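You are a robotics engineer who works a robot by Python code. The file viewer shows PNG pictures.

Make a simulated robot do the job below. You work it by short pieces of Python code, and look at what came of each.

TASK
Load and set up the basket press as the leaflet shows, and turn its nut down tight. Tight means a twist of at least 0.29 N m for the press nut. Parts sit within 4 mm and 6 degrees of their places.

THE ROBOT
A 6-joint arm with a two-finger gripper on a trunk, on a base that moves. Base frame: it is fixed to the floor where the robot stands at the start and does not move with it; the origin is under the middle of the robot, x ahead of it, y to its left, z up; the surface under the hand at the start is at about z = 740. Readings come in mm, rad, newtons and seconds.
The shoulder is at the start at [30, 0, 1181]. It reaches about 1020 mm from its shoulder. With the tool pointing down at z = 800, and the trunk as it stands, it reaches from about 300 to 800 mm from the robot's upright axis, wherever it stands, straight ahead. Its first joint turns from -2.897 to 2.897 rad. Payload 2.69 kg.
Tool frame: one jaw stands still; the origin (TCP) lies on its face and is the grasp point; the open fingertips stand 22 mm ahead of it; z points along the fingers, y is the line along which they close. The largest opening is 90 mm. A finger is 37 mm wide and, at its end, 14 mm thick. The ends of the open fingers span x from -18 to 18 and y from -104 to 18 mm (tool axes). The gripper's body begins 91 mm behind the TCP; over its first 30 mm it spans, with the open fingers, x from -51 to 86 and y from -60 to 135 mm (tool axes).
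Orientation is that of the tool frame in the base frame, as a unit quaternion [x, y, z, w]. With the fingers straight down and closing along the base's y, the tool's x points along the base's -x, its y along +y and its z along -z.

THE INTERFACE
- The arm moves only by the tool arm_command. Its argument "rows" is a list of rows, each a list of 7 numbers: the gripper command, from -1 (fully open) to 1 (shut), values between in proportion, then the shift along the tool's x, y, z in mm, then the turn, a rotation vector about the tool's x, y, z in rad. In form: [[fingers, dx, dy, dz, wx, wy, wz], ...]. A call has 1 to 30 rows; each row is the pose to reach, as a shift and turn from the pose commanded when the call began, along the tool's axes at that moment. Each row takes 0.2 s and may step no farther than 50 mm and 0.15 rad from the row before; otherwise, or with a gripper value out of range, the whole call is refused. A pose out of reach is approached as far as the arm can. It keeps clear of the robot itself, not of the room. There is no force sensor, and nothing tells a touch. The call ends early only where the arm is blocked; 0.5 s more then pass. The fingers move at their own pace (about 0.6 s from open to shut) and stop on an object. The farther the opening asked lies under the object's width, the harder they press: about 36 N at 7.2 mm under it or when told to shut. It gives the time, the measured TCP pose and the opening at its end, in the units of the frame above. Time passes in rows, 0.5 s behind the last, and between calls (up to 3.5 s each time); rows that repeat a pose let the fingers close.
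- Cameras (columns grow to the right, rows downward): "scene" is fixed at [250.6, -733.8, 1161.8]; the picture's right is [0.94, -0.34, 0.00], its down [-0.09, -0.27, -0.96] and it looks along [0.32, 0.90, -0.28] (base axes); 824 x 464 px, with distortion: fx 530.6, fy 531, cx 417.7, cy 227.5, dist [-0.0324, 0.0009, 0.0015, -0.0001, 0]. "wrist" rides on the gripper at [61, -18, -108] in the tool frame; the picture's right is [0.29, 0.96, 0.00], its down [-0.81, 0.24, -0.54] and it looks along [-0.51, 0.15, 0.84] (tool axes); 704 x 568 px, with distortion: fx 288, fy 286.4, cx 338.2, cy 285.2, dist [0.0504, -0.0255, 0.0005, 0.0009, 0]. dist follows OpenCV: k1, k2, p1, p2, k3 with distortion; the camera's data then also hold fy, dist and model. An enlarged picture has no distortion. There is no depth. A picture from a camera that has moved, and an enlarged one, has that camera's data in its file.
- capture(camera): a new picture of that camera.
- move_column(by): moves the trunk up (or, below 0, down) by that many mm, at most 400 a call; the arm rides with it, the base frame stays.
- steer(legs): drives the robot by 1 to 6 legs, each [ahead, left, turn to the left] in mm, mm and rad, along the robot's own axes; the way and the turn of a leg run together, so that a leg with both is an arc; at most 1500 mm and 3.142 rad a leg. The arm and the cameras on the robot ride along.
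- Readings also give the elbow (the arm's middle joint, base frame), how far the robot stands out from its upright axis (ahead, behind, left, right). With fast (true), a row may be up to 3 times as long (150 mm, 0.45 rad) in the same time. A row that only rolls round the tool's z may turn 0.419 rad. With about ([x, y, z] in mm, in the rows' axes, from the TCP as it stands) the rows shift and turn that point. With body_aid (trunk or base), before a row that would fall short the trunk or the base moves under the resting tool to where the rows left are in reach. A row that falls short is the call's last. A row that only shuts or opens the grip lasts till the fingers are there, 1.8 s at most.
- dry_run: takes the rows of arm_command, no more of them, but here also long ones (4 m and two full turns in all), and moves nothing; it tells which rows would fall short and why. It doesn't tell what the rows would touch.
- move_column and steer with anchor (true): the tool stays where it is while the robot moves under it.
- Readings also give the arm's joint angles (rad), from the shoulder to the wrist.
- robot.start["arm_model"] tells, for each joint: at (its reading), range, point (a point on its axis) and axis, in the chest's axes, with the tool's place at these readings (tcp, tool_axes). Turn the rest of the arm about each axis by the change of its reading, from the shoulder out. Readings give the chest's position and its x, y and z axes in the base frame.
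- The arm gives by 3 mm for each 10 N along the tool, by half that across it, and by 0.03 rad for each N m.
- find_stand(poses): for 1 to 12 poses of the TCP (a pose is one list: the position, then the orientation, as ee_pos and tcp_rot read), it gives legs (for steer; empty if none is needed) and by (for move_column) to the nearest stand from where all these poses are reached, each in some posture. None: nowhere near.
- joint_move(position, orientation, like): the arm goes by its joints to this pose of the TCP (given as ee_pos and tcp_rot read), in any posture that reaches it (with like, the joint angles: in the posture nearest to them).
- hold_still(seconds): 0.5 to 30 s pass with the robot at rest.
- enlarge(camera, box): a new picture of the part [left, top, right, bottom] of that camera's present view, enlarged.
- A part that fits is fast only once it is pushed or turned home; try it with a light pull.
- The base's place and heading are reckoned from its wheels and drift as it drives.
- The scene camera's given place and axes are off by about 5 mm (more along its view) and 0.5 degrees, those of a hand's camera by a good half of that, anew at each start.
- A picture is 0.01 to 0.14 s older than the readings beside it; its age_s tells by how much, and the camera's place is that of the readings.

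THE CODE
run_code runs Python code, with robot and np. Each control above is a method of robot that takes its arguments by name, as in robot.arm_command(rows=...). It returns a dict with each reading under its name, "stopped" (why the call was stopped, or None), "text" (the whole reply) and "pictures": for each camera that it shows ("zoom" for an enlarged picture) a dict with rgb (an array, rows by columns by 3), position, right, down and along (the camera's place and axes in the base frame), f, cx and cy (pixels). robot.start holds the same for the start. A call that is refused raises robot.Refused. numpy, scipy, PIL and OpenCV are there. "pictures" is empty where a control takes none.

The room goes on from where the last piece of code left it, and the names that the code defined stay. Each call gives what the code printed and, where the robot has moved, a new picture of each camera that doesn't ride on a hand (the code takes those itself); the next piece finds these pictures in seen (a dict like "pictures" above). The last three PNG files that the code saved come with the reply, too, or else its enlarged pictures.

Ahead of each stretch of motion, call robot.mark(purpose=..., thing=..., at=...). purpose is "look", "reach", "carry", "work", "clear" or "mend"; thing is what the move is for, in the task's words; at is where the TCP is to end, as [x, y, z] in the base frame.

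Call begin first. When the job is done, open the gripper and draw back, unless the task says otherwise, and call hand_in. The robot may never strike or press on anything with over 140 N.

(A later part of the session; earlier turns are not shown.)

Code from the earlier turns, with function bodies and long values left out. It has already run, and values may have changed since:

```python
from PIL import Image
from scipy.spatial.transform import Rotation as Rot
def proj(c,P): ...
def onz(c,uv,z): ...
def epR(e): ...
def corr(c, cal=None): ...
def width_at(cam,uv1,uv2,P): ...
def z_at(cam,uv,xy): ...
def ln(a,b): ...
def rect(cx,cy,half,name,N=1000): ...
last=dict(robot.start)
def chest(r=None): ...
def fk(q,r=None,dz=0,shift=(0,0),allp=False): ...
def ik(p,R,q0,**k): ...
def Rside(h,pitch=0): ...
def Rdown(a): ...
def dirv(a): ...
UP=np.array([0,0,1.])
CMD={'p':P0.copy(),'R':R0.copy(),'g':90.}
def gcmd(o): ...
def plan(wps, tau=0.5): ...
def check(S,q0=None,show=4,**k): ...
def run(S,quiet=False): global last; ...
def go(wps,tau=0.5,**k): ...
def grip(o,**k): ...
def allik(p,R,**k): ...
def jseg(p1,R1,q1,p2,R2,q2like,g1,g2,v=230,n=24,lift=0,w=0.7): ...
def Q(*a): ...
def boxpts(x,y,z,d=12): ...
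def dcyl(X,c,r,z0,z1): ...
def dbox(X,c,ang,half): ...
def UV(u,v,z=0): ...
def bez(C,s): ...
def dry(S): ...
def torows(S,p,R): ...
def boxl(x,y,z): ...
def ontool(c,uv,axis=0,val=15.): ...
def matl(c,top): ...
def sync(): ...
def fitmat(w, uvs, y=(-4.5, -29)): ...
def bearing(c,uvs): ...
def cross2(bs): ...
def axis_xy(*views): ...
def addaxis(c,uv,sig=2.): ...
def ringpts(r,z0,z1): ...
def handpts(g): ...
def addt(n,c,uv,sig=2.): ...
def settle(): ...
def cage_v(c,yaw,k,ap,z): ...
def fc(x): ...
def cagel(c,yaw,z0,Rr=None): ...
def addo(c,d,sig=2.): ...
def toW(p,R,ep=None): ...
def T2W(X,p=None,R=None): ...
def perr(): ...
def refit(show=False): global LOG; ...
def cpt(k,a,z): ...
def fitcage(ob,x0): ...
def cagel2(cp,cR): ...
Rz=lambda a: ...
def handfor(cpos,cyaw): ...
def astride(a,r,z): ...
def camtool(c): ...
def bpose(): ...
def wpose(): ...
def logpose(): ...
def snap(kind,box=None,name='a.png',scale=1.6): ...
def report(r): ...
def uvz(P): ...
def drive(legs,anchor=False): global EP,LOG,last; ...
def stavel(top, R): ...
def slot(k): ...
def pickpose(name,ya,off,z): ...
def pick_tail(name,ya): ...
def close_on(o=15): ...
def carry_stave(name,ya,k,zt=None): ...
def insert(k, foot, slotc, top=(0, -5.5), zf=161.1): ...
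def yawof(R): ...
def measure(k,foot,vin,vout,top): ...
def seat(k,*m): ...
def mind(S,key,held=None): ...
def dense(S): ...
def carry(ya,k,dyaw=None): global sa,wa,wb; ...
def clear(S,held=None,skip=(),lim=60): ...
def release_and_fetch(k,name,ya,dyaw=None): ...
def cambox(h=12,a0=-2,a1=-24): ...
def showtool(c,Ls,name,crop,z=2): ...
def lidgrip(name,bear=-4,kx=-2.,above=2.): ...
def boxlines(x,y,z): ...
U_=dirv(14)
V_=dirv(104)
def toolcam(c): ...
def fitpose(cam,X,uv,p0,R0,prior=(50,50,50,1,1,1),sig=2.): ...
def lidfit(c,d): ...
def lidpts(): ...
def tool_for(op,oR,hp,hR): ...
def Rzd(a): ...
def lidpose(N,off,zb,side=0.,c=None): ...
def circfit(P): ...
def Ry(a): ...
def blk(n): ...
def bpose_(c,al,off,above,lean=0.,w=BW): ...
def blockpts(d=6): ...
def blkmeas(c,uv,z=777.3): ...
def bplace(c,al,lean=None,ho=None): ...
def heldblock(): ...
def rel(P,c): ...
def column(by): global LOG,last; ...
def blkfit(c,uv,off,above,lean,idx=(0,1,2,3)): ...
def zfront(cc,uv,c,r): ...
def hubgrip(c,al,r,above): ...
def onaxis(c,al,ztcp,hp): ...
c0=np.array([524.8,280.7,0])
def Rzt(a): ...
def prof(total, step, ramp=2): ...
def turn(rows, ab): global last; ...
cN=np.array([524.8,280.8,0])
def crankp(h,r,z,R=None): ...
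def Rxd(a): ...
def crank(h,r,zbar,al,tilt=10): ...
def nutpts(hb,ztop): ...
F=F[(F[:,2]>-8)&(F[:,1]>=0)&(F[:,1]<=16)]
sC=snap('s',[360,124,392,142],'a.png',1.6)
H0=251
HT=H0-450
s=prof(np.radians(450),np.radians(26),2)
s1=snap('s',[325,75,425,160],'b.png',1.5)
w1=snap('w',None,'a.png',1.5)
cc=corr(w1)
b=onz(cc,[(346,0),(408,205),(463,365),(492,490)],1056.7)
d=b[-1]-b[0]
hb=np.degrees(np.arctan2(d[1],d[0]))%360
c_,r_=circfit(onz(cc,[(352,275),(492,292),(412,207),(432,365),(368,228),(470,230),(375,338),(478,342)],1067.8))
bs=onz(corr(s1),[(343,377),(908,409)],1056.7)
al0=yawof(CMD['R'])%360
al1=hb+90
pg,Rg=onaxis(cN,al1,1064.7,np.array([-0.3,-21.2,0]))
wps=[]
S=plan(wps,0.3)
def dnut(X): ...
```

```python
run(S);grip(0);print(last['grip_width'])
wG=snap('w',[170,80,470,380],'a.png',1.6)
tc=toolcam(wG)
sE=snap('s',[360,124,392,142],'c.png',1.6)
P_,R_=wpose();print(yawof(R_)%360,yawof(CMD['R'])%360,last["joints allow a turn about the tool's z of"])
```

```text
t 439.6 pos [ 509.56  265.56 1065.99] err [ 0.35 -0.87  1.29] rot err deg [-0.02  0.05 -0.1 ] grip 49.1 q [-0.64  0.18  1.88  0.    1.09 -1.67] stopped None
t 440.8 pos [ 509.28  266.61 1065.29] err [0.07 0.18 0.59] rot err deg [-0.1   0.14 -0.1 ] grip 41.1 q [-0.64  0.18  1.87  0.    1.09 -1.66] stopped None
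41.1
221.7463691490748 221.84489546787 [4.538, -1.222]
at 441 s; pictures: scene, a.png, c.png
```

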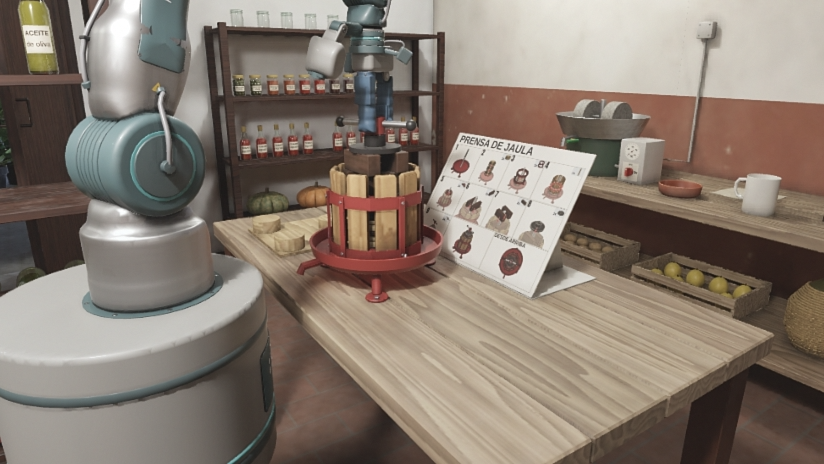

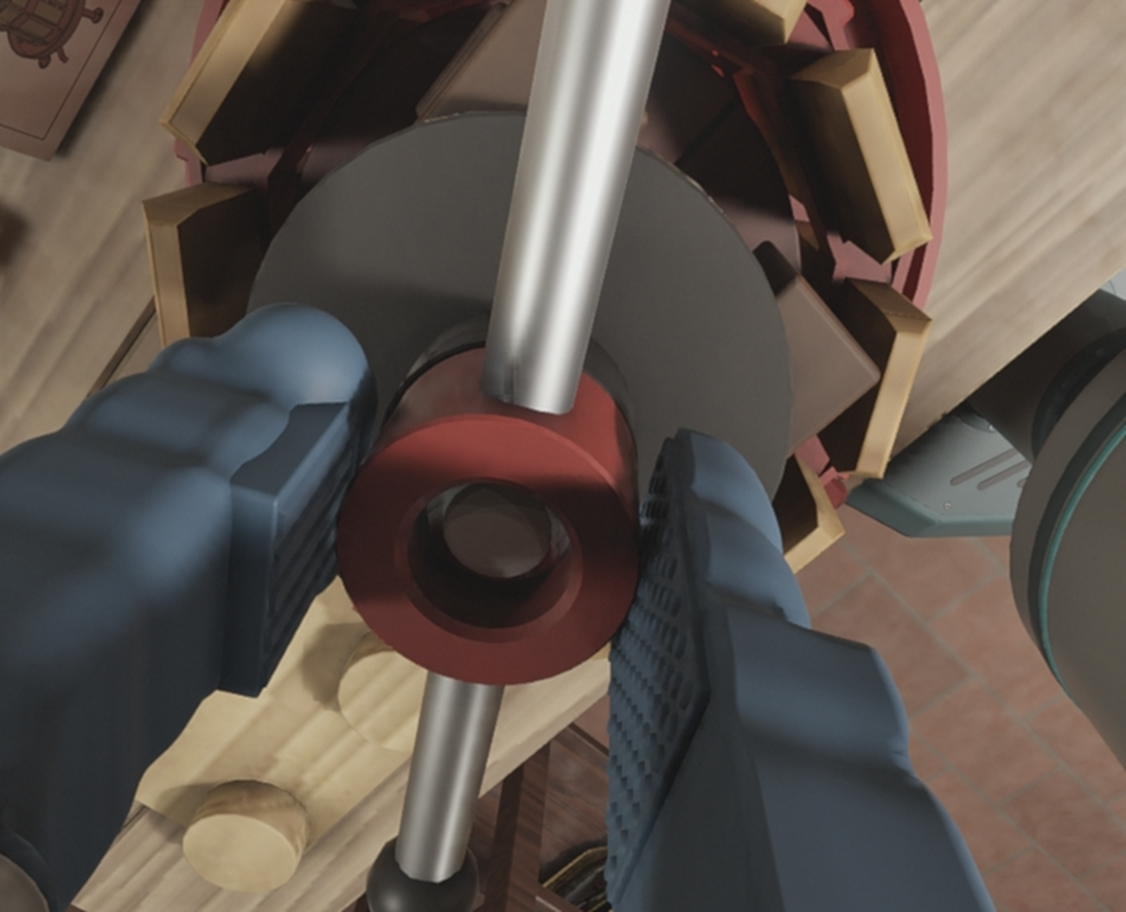

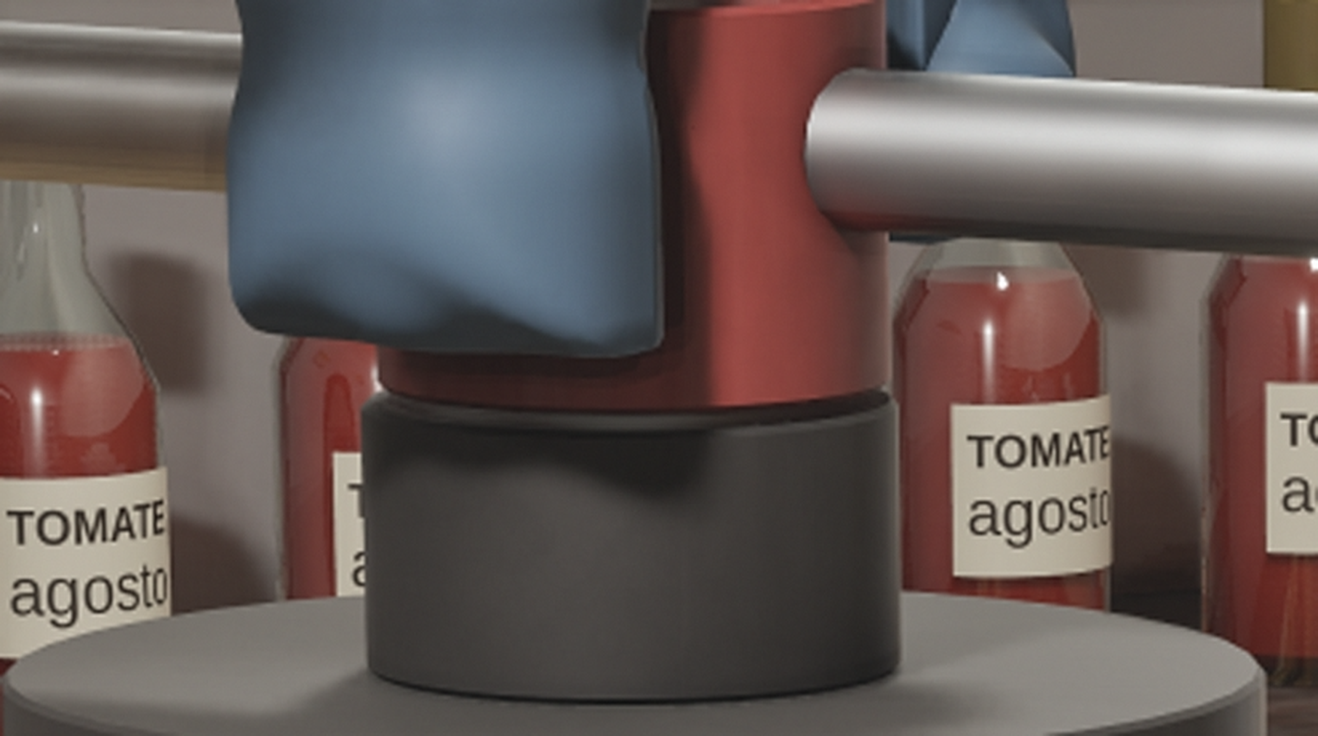

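```python
a_,ra=circfit(onz(tc,[(338,540),(640,555),(478,413),(497,684),(378,452),(590,450),(385,640),(598,640)],-2.9));print(a_,ra)
HN2=np.array([a_[0],a_[1],0])
def twist():
    P_,R_=wpose();lag=Rot.from_matrix(R_@CMD['R'].T).as_rotvec()[2];print('yaw %.2f cmd %.2f lag %.2f deg -> %.2f Nm'%(yawof(R_)%360,yawof(CMD['R'])%360,np.degrees(lag),lag/0.03));return lag
def tstep(deg,step=0.12):
    th=np.radians(deg);s=prof(th,step,1);turn([(0,4*deg/360*x,th*x) for x in s],HN2);return twist()
def look():
    global w1,s1
    w1=snap('w',[170,80,470,380],'a.png',1.6);s1=snap('s',[360,124,392,142],'c.png',1.6)
robot.mark(purpose='work',thing='press nut',at=[float(x) for x in onaxis(cN,100,1063.5,HN2)[0]])
tstep(75);look()
```

```text
[ -0.45 -21.14] 20.811679292375345
t 443.6 pos [ 506.96  292.2  1063.84] err [ 0.25  0.15 -0.03] rot err deg [0.05 0.08 0.19] grip 41.1 q [-0.68  0.21  1.84  0.    1.09 -0.32] stopped None
yaw 147.04 cmd 146.84 lag 0.19 deg -> 0.11 Nm
at 444 s; pictures: scene, a.png, c.png
```

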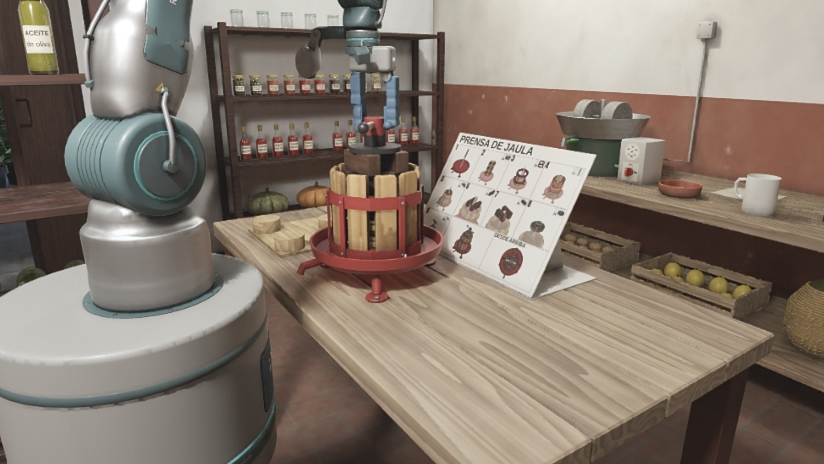

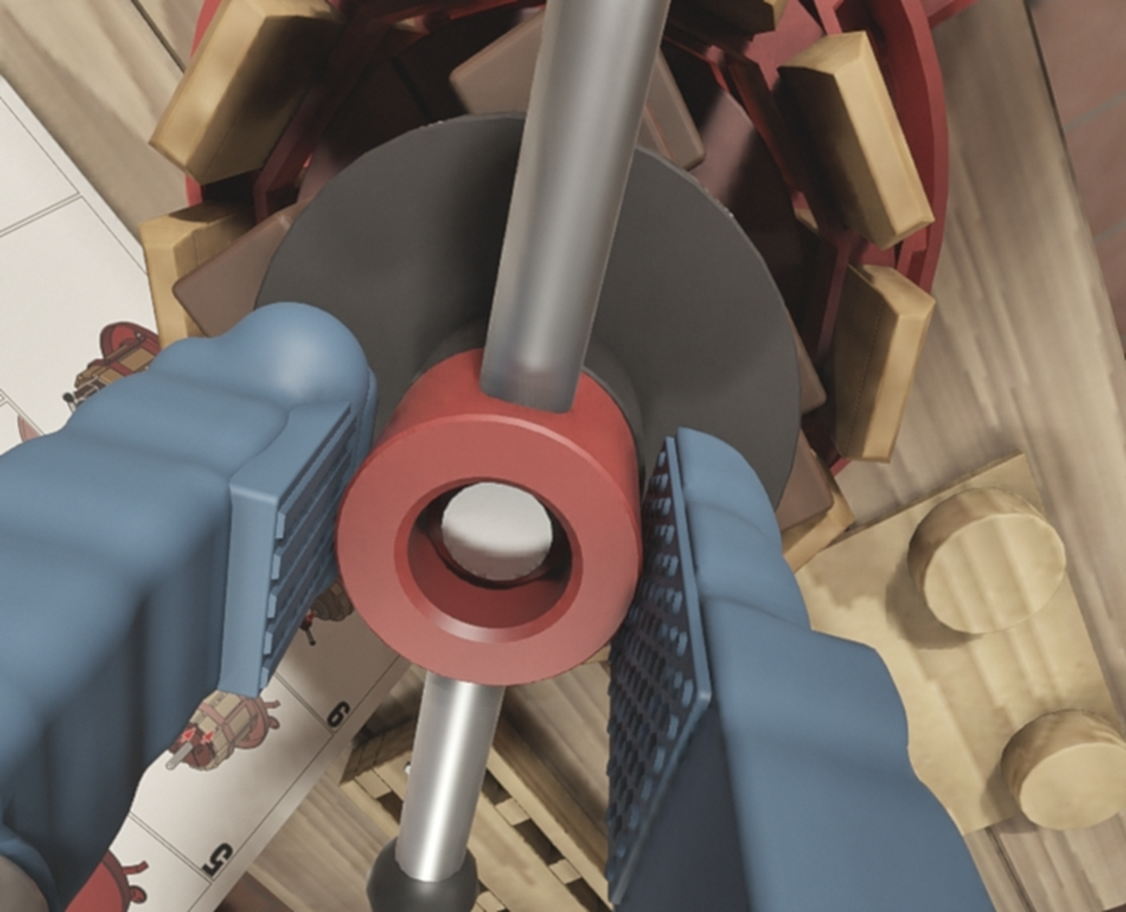

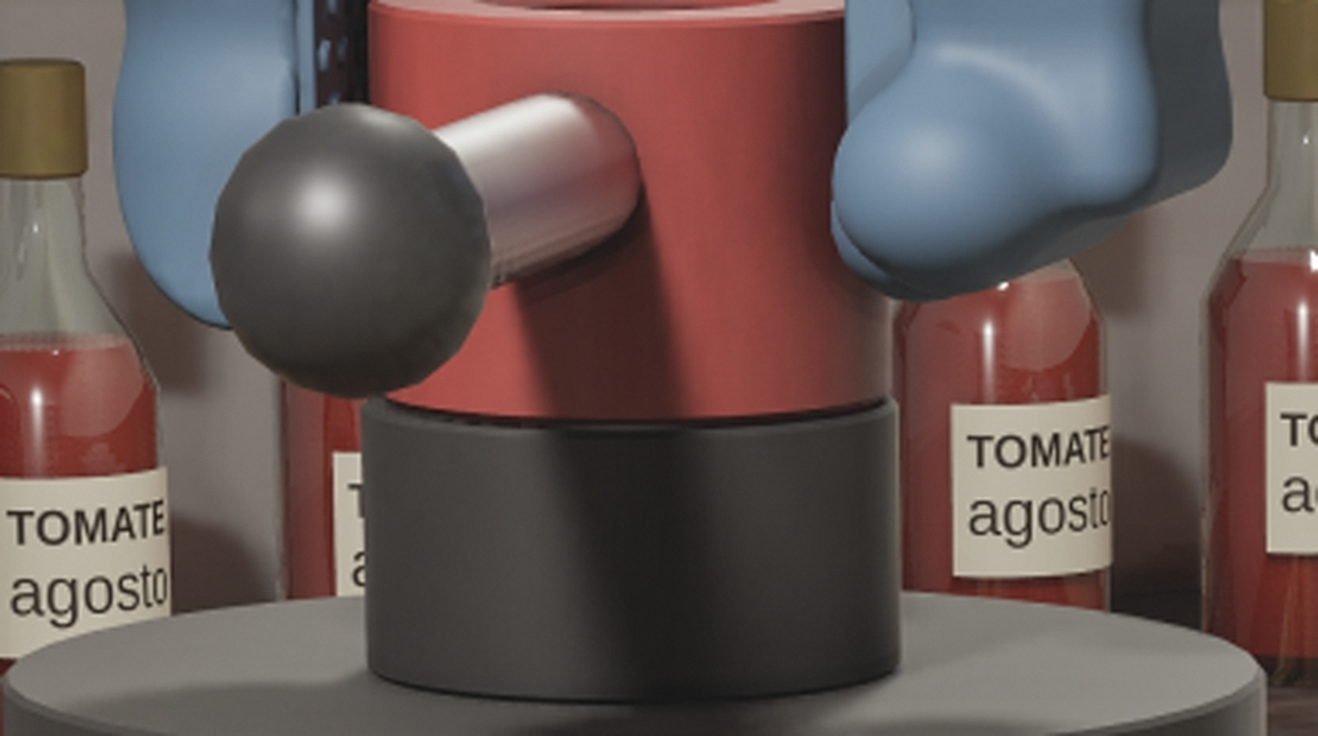

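```python
tstep(25,0.09);look()
```

```text
t 445.2 pos [ 513.29  298.31 1063.84] err [ 0.17 -0.28  0.26] rot err deg [0.05 0.   0.34] grip 41.1 q [-0.68  0.23  1.81  0.    1.1   0.12] stopped None
yaw 122.18 cmd 121.84 lag 0.34 deg -> 0.20 Nm
at 445 s; pictures: scene, a.png, c.png
```

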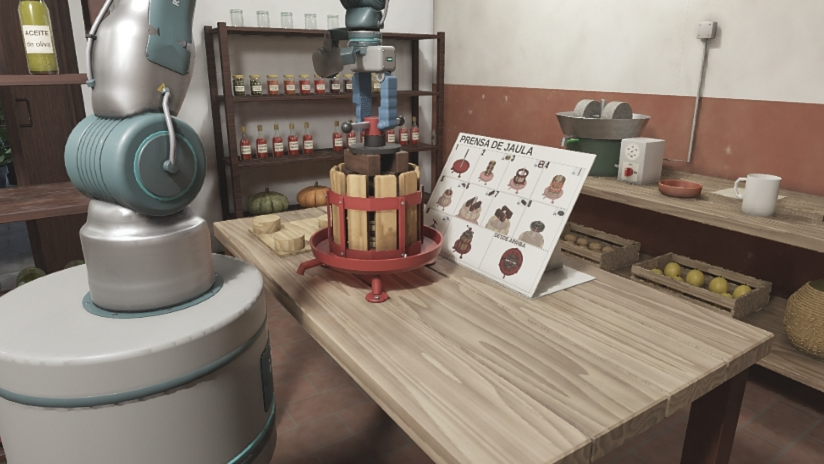

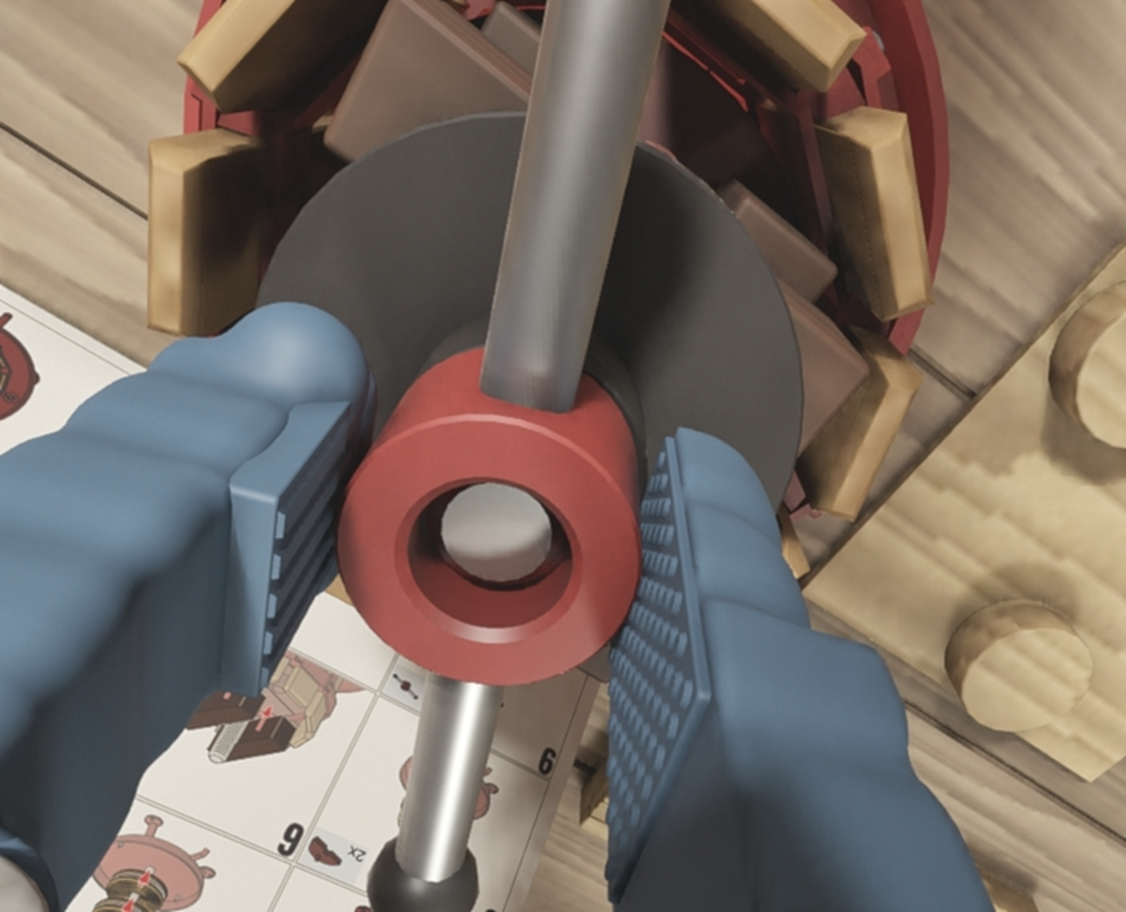

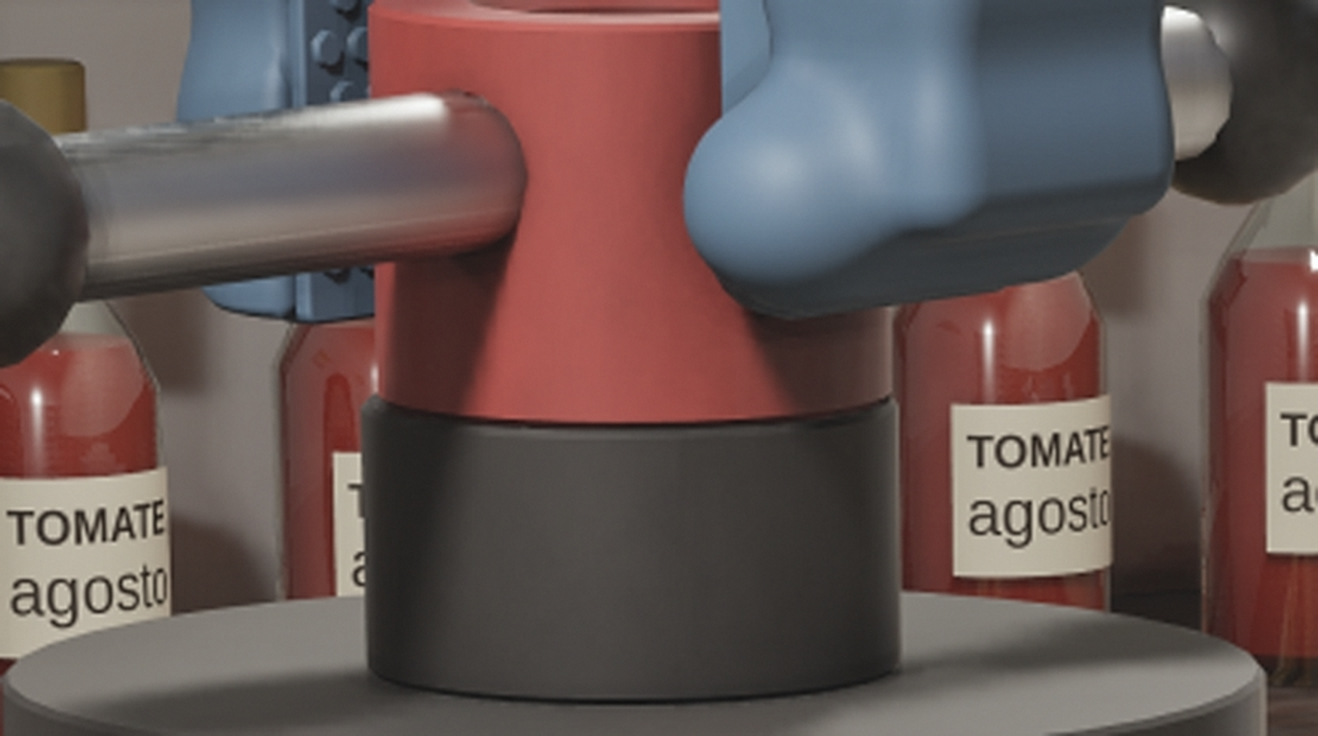

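```python
tstep(25,0.09);look()
```

```text
t 446.7 pos [ 521.93  301.02 1063.37] err [ 0.24 -0.78  0.06] rot err deg [ 0.22 -0.06  0.56] grip 41.1 q [-0.68  0.25  1.78  0.    1.1   0.55] stopped None
yaw 97.40 cmd 96.84 lag 0.56 deg -> 0.32 Nm
at 447 s; pictures: scene, a.png, c.png
```

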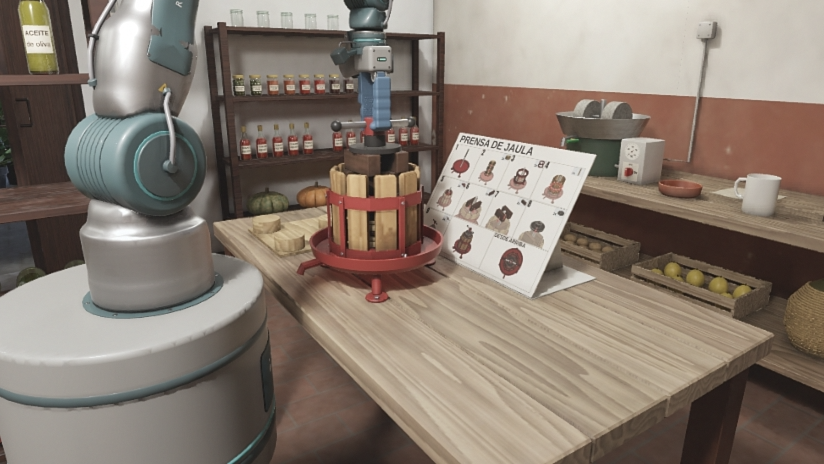

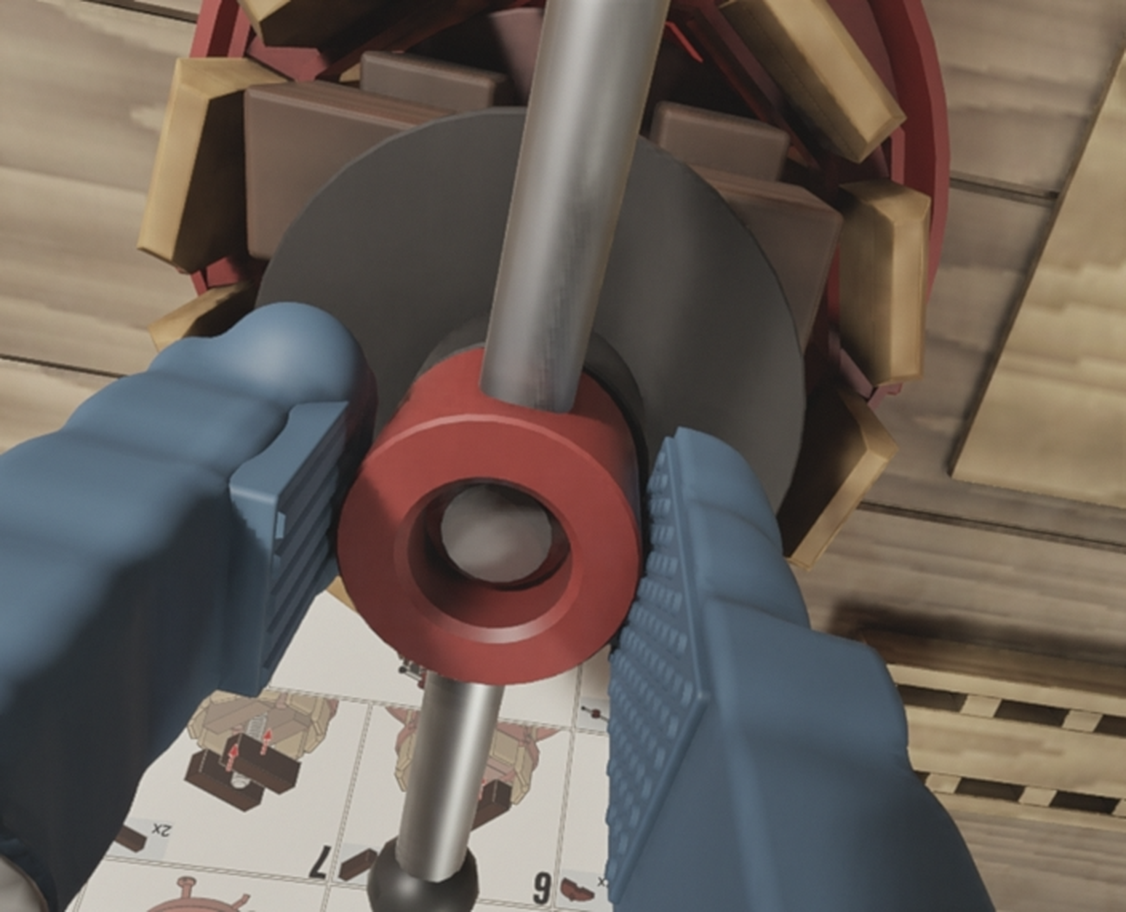

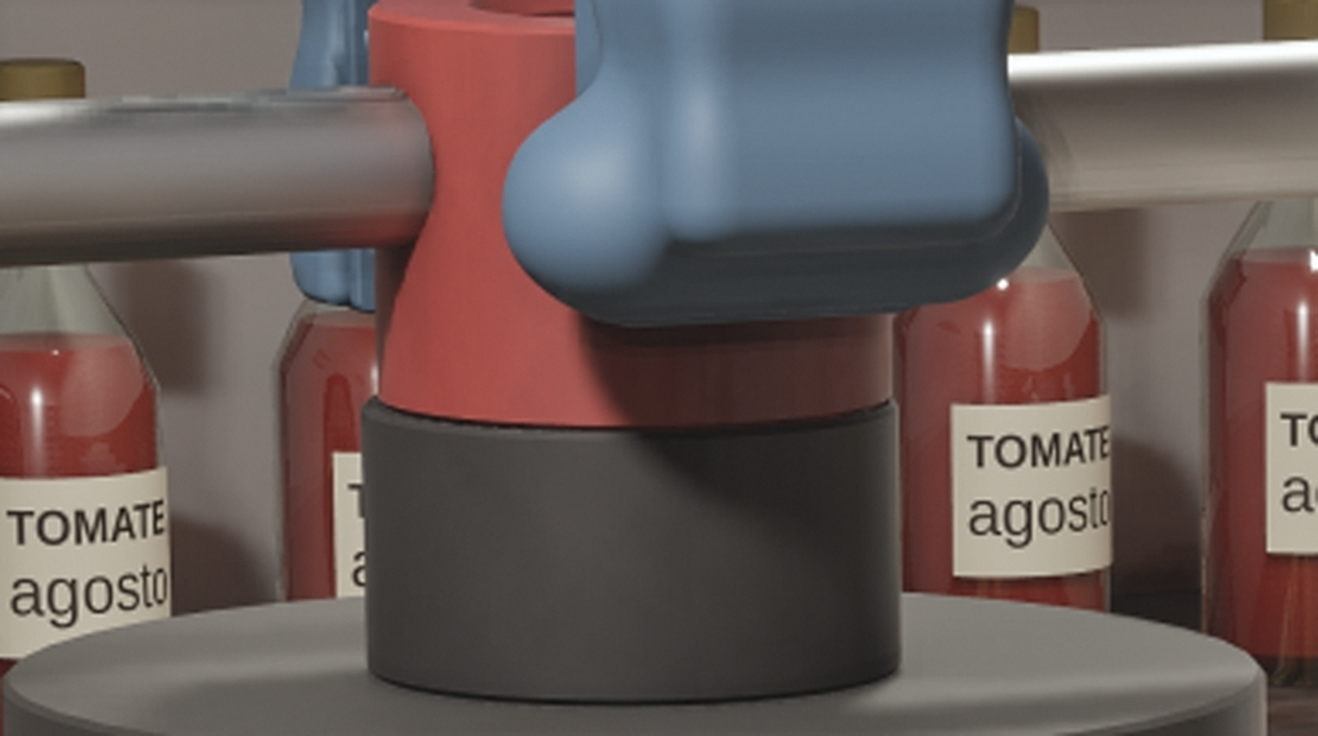

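```python
tstep(25,0.09);look()
```

```text
t 448.6 pos [ 529.97  299.39 1062.24] err [-0.84 -1.7  -0.79] rot err deg [ 0.15  0.41 -0.32] grip 38.4 q [-0.66  0.27  1.76  0.01  1.12  0.98] stopped None
yaw 71.52 cmd 71.84 lag -0.32 deg -> -0.19 Nm
at 449 s; pictures: scene, a.png, c.png
```

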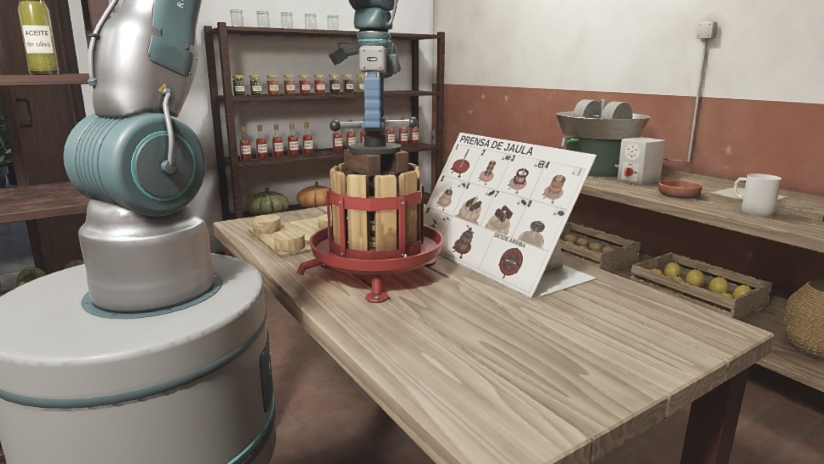

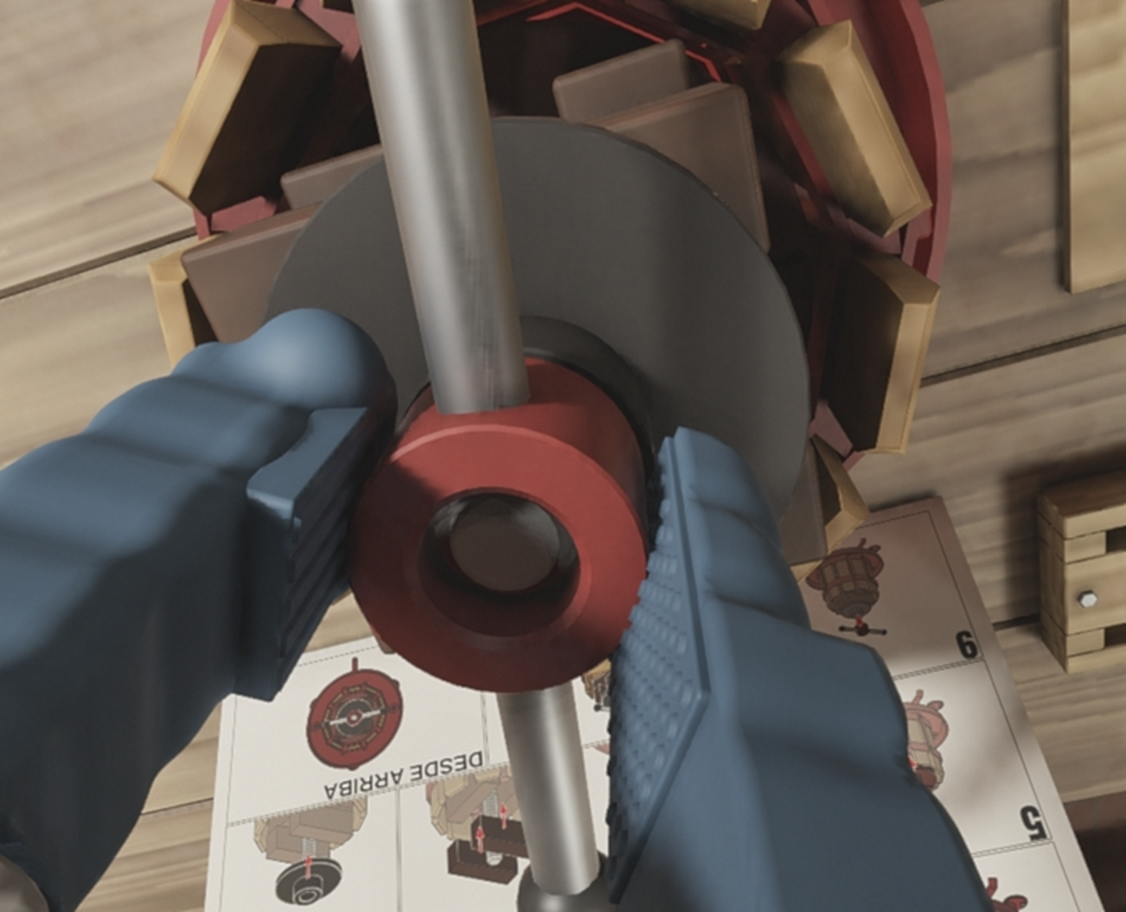

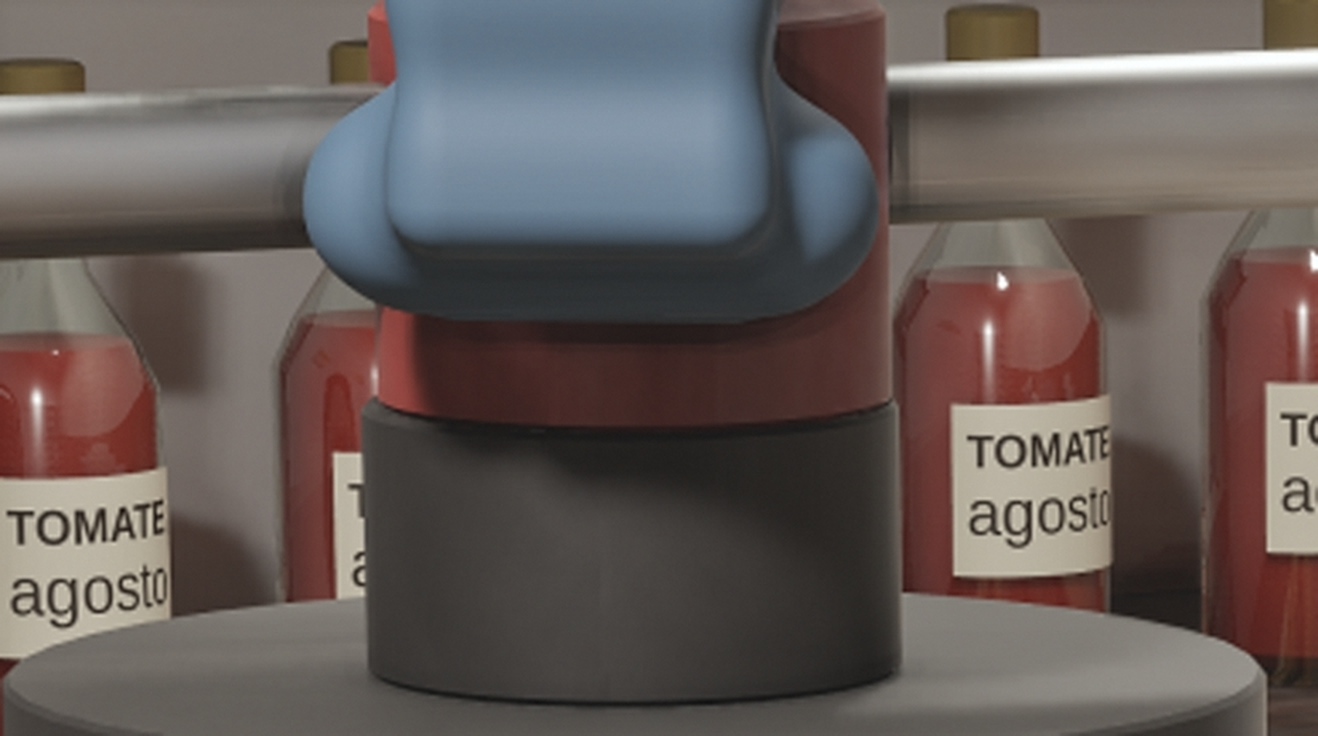

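```python
sN0=snap('s',[325,100,425,160],None,1.6)
tstep(4,0.035);print(last['grip_width']);look()
sN1=snap('s',[325,100,425,160],None,1.6)
def ballx(c):
    g=c['img'].astype(float);return None
Image.fromarray(np.vstack([sN0['img'][120:400],sN1['img'][120:400]])).save('b.png')
```

```text
t 449.5 pos [ 530.64  299.41 1063.48] err [-1.57 -1.2   0.49] rot err deg [0.02 0.18 0.84] grip 38.4 q [-0.66  0.27  1.76  0.    1.12  1.03] stopped None
yaw 68.68 cmd 67.84 lag 0.84 deg -> 0.49 Nm
38.4
at 449 s; pictures: scene, a.png, c.png, b.png
```

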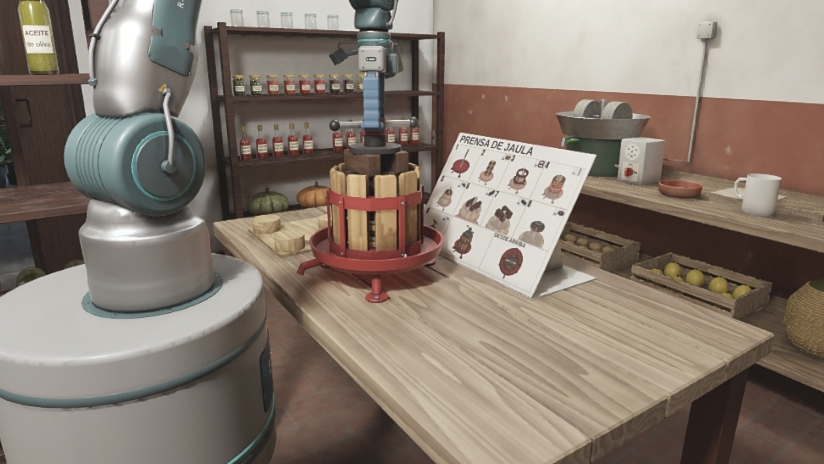

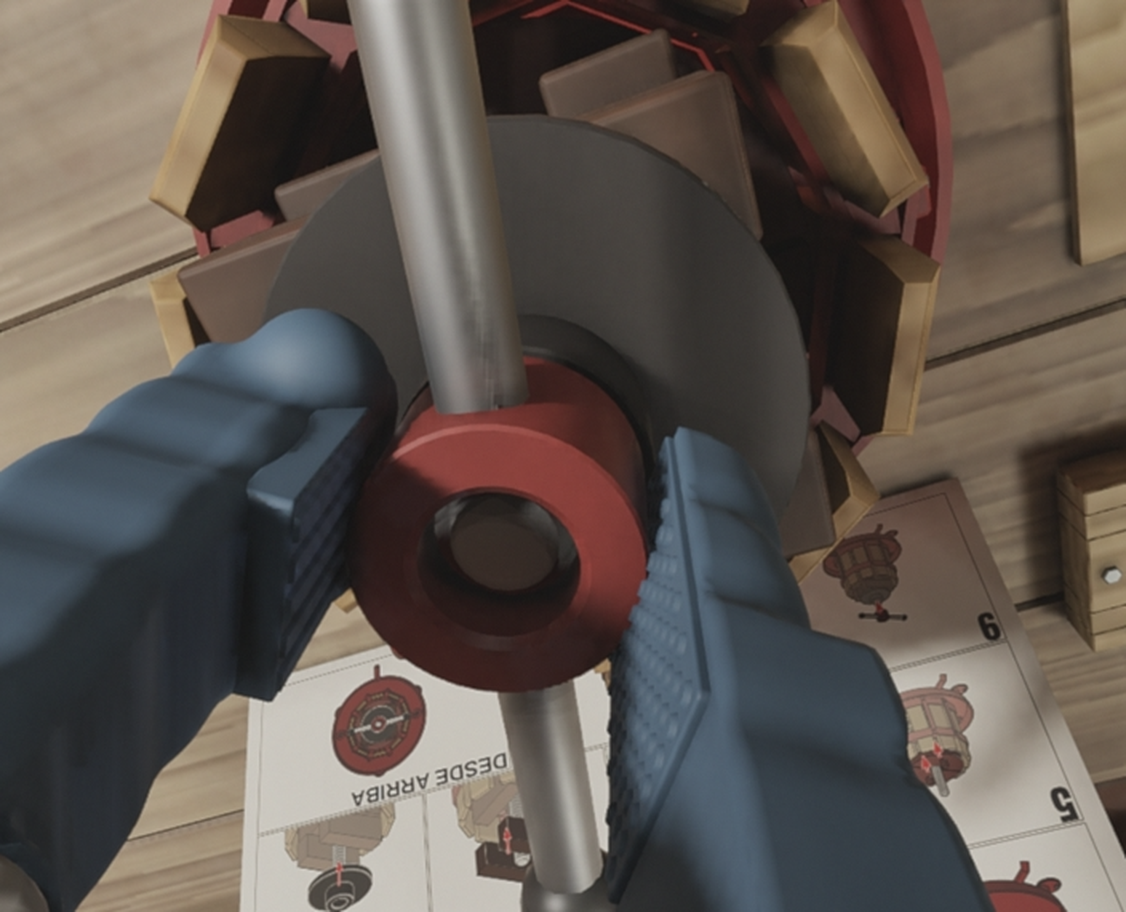

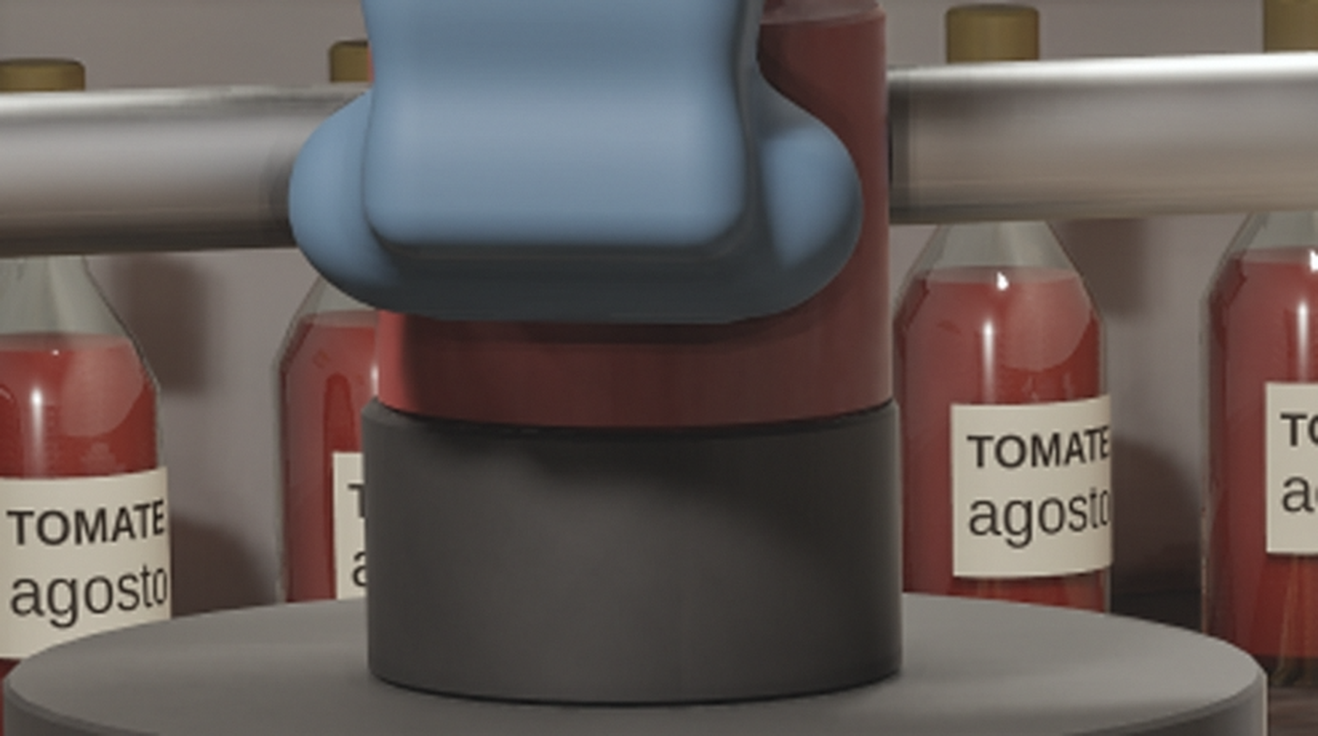

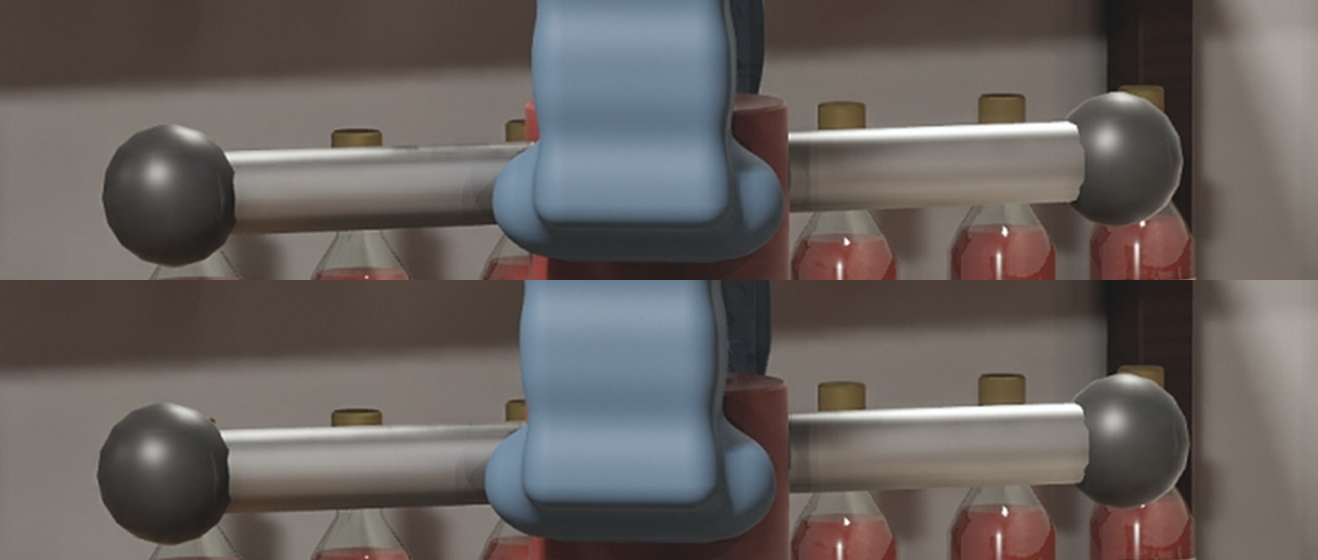

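```python
tc=toolcam(w1)
a_,ra=circfit(onz(tc,[(350,550),(648,570),(492,424),(510,691),(392,460),(600,460),(398,650),(608,650)],-3.4));print(a_,ra)
P_,R_=wpose();print(rel([P_+R_@np.r_[a_,0]],cN))
HN3=np.r_[a_,0];al0=yawof(CMD['R']);p0=CMD['p'].copy();z0=p0[2]
d0=p0-onaxis(cN,al0,z0,HN3)[0]
S=[]
for i,x in enumerate(prof(np.radians(12),0.05,1)):
    p,R=onaxis(cN,al0-12*x,z0-0.1*x,HN3);S.append((p+d0*max(0,1-(i+1)/2),R,0))
run(S);twist();print(last['grip_width']);look()
```

```text
[ -1.14 -19.43] 20.709274677270344
[(-0.1, 0.1)]
t 450.9 pos [ 533.41  298.39 1063.44] err [-1.35  0.87  0.55] rot err deg [-0.06  0.14  2.  ] grip 39.1 q [-0.66  0.27  1.76  0.    1.12  1.22] stopped None
yaw 57.85 cmd 55.84 lag 2.00 deg -> 1.17 Nm
39.1
at 451 s; pictures: scene, a.png, c.png
```

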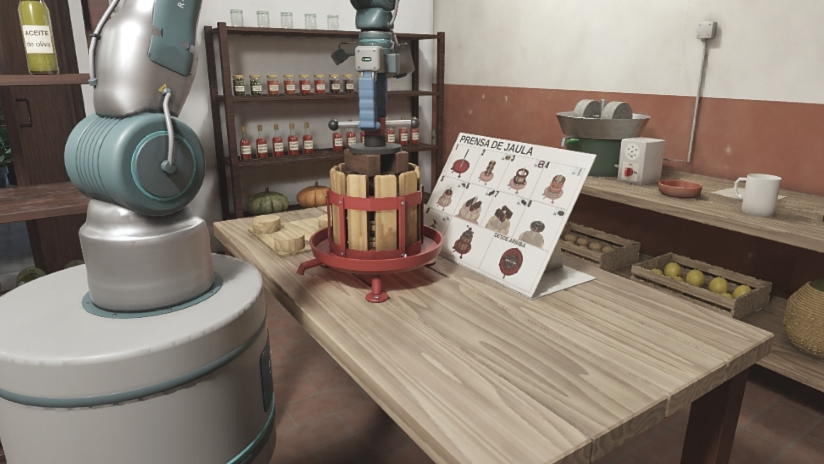

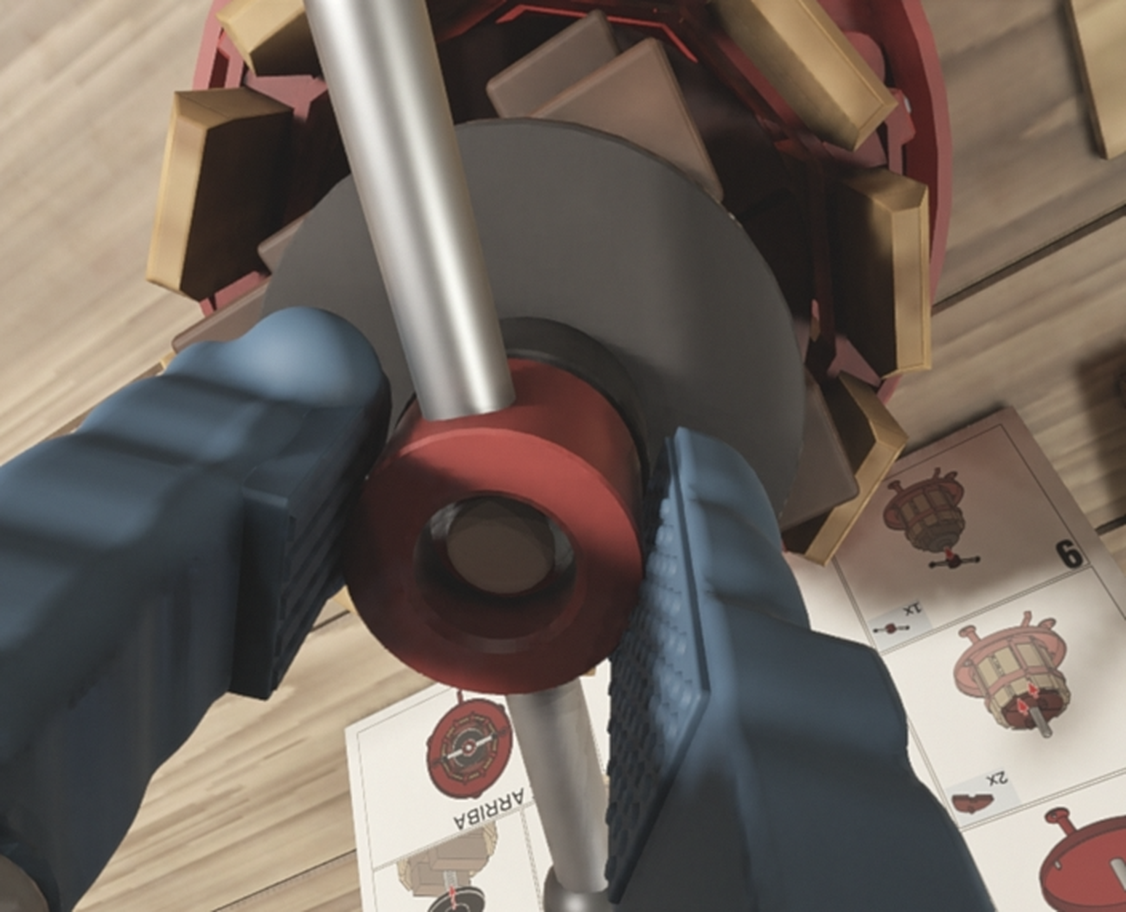

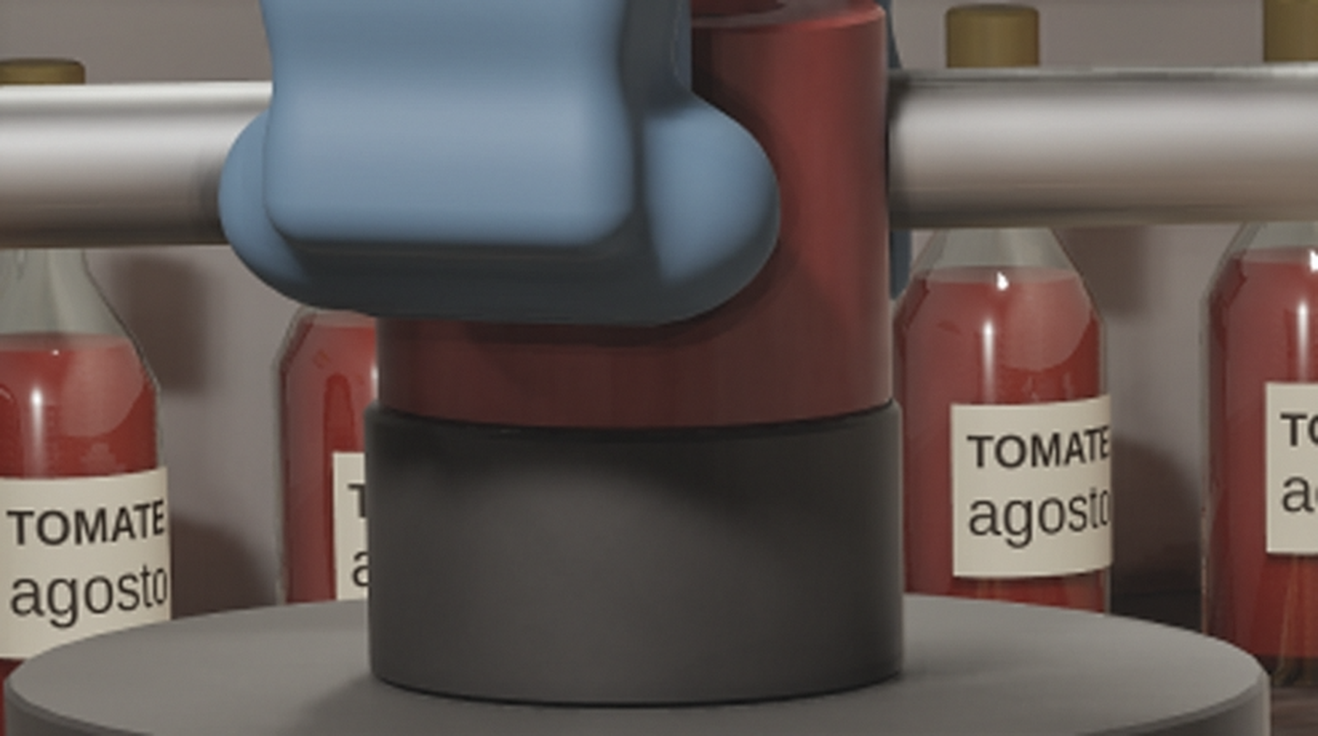

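```python
al0=yawof(CMD['R'])+2.0;z0=CMD['p'][2]
p0,R0_=onaxis(cN,al0,z0+0.3,np.array([-1.4,-19.8,0]));y=R0_[:,1]
pe=p0+UP*75-V_*130-U_*60
robot.mark(purpose='clear',thing='press nut',at=[float(x) for x in pe])
run([(p0,R0_,54),(p0,R0_,54)])
go([(p0+y*3+UP*4,None,54,25),(p0+y*4+UP*48,None,60,110)],0.3);settle()
wT=snap('w',[130,0,550,400],'a.png',1.6)
sT=snap('s',[290,100,460,310],'b.png',1.6)
sZ=snap('s',[325,100,425,190],'c.png',1.6)
```

```text
t 451.6 pos [ 534.64  297.47 1063.51] err [ 0.49 -0.84  0.32] rot err deg [ 0.12  0.22 -0.21] grip 54.4 q [-0.65  0.27  1.76  0.    1.12  1.22] stopped None
t 453.2 pos [ 536.28  302.1  1112.15] err [-0.01  0.41  0.96] rot err deg [-0.22 -0.04  0.14] grip 60.2 q [-0.66  0.24  1.66 -0.    1.24  1.22] stopped None
at 453 s; pictures: scene, a.png, b.png, c.png
```

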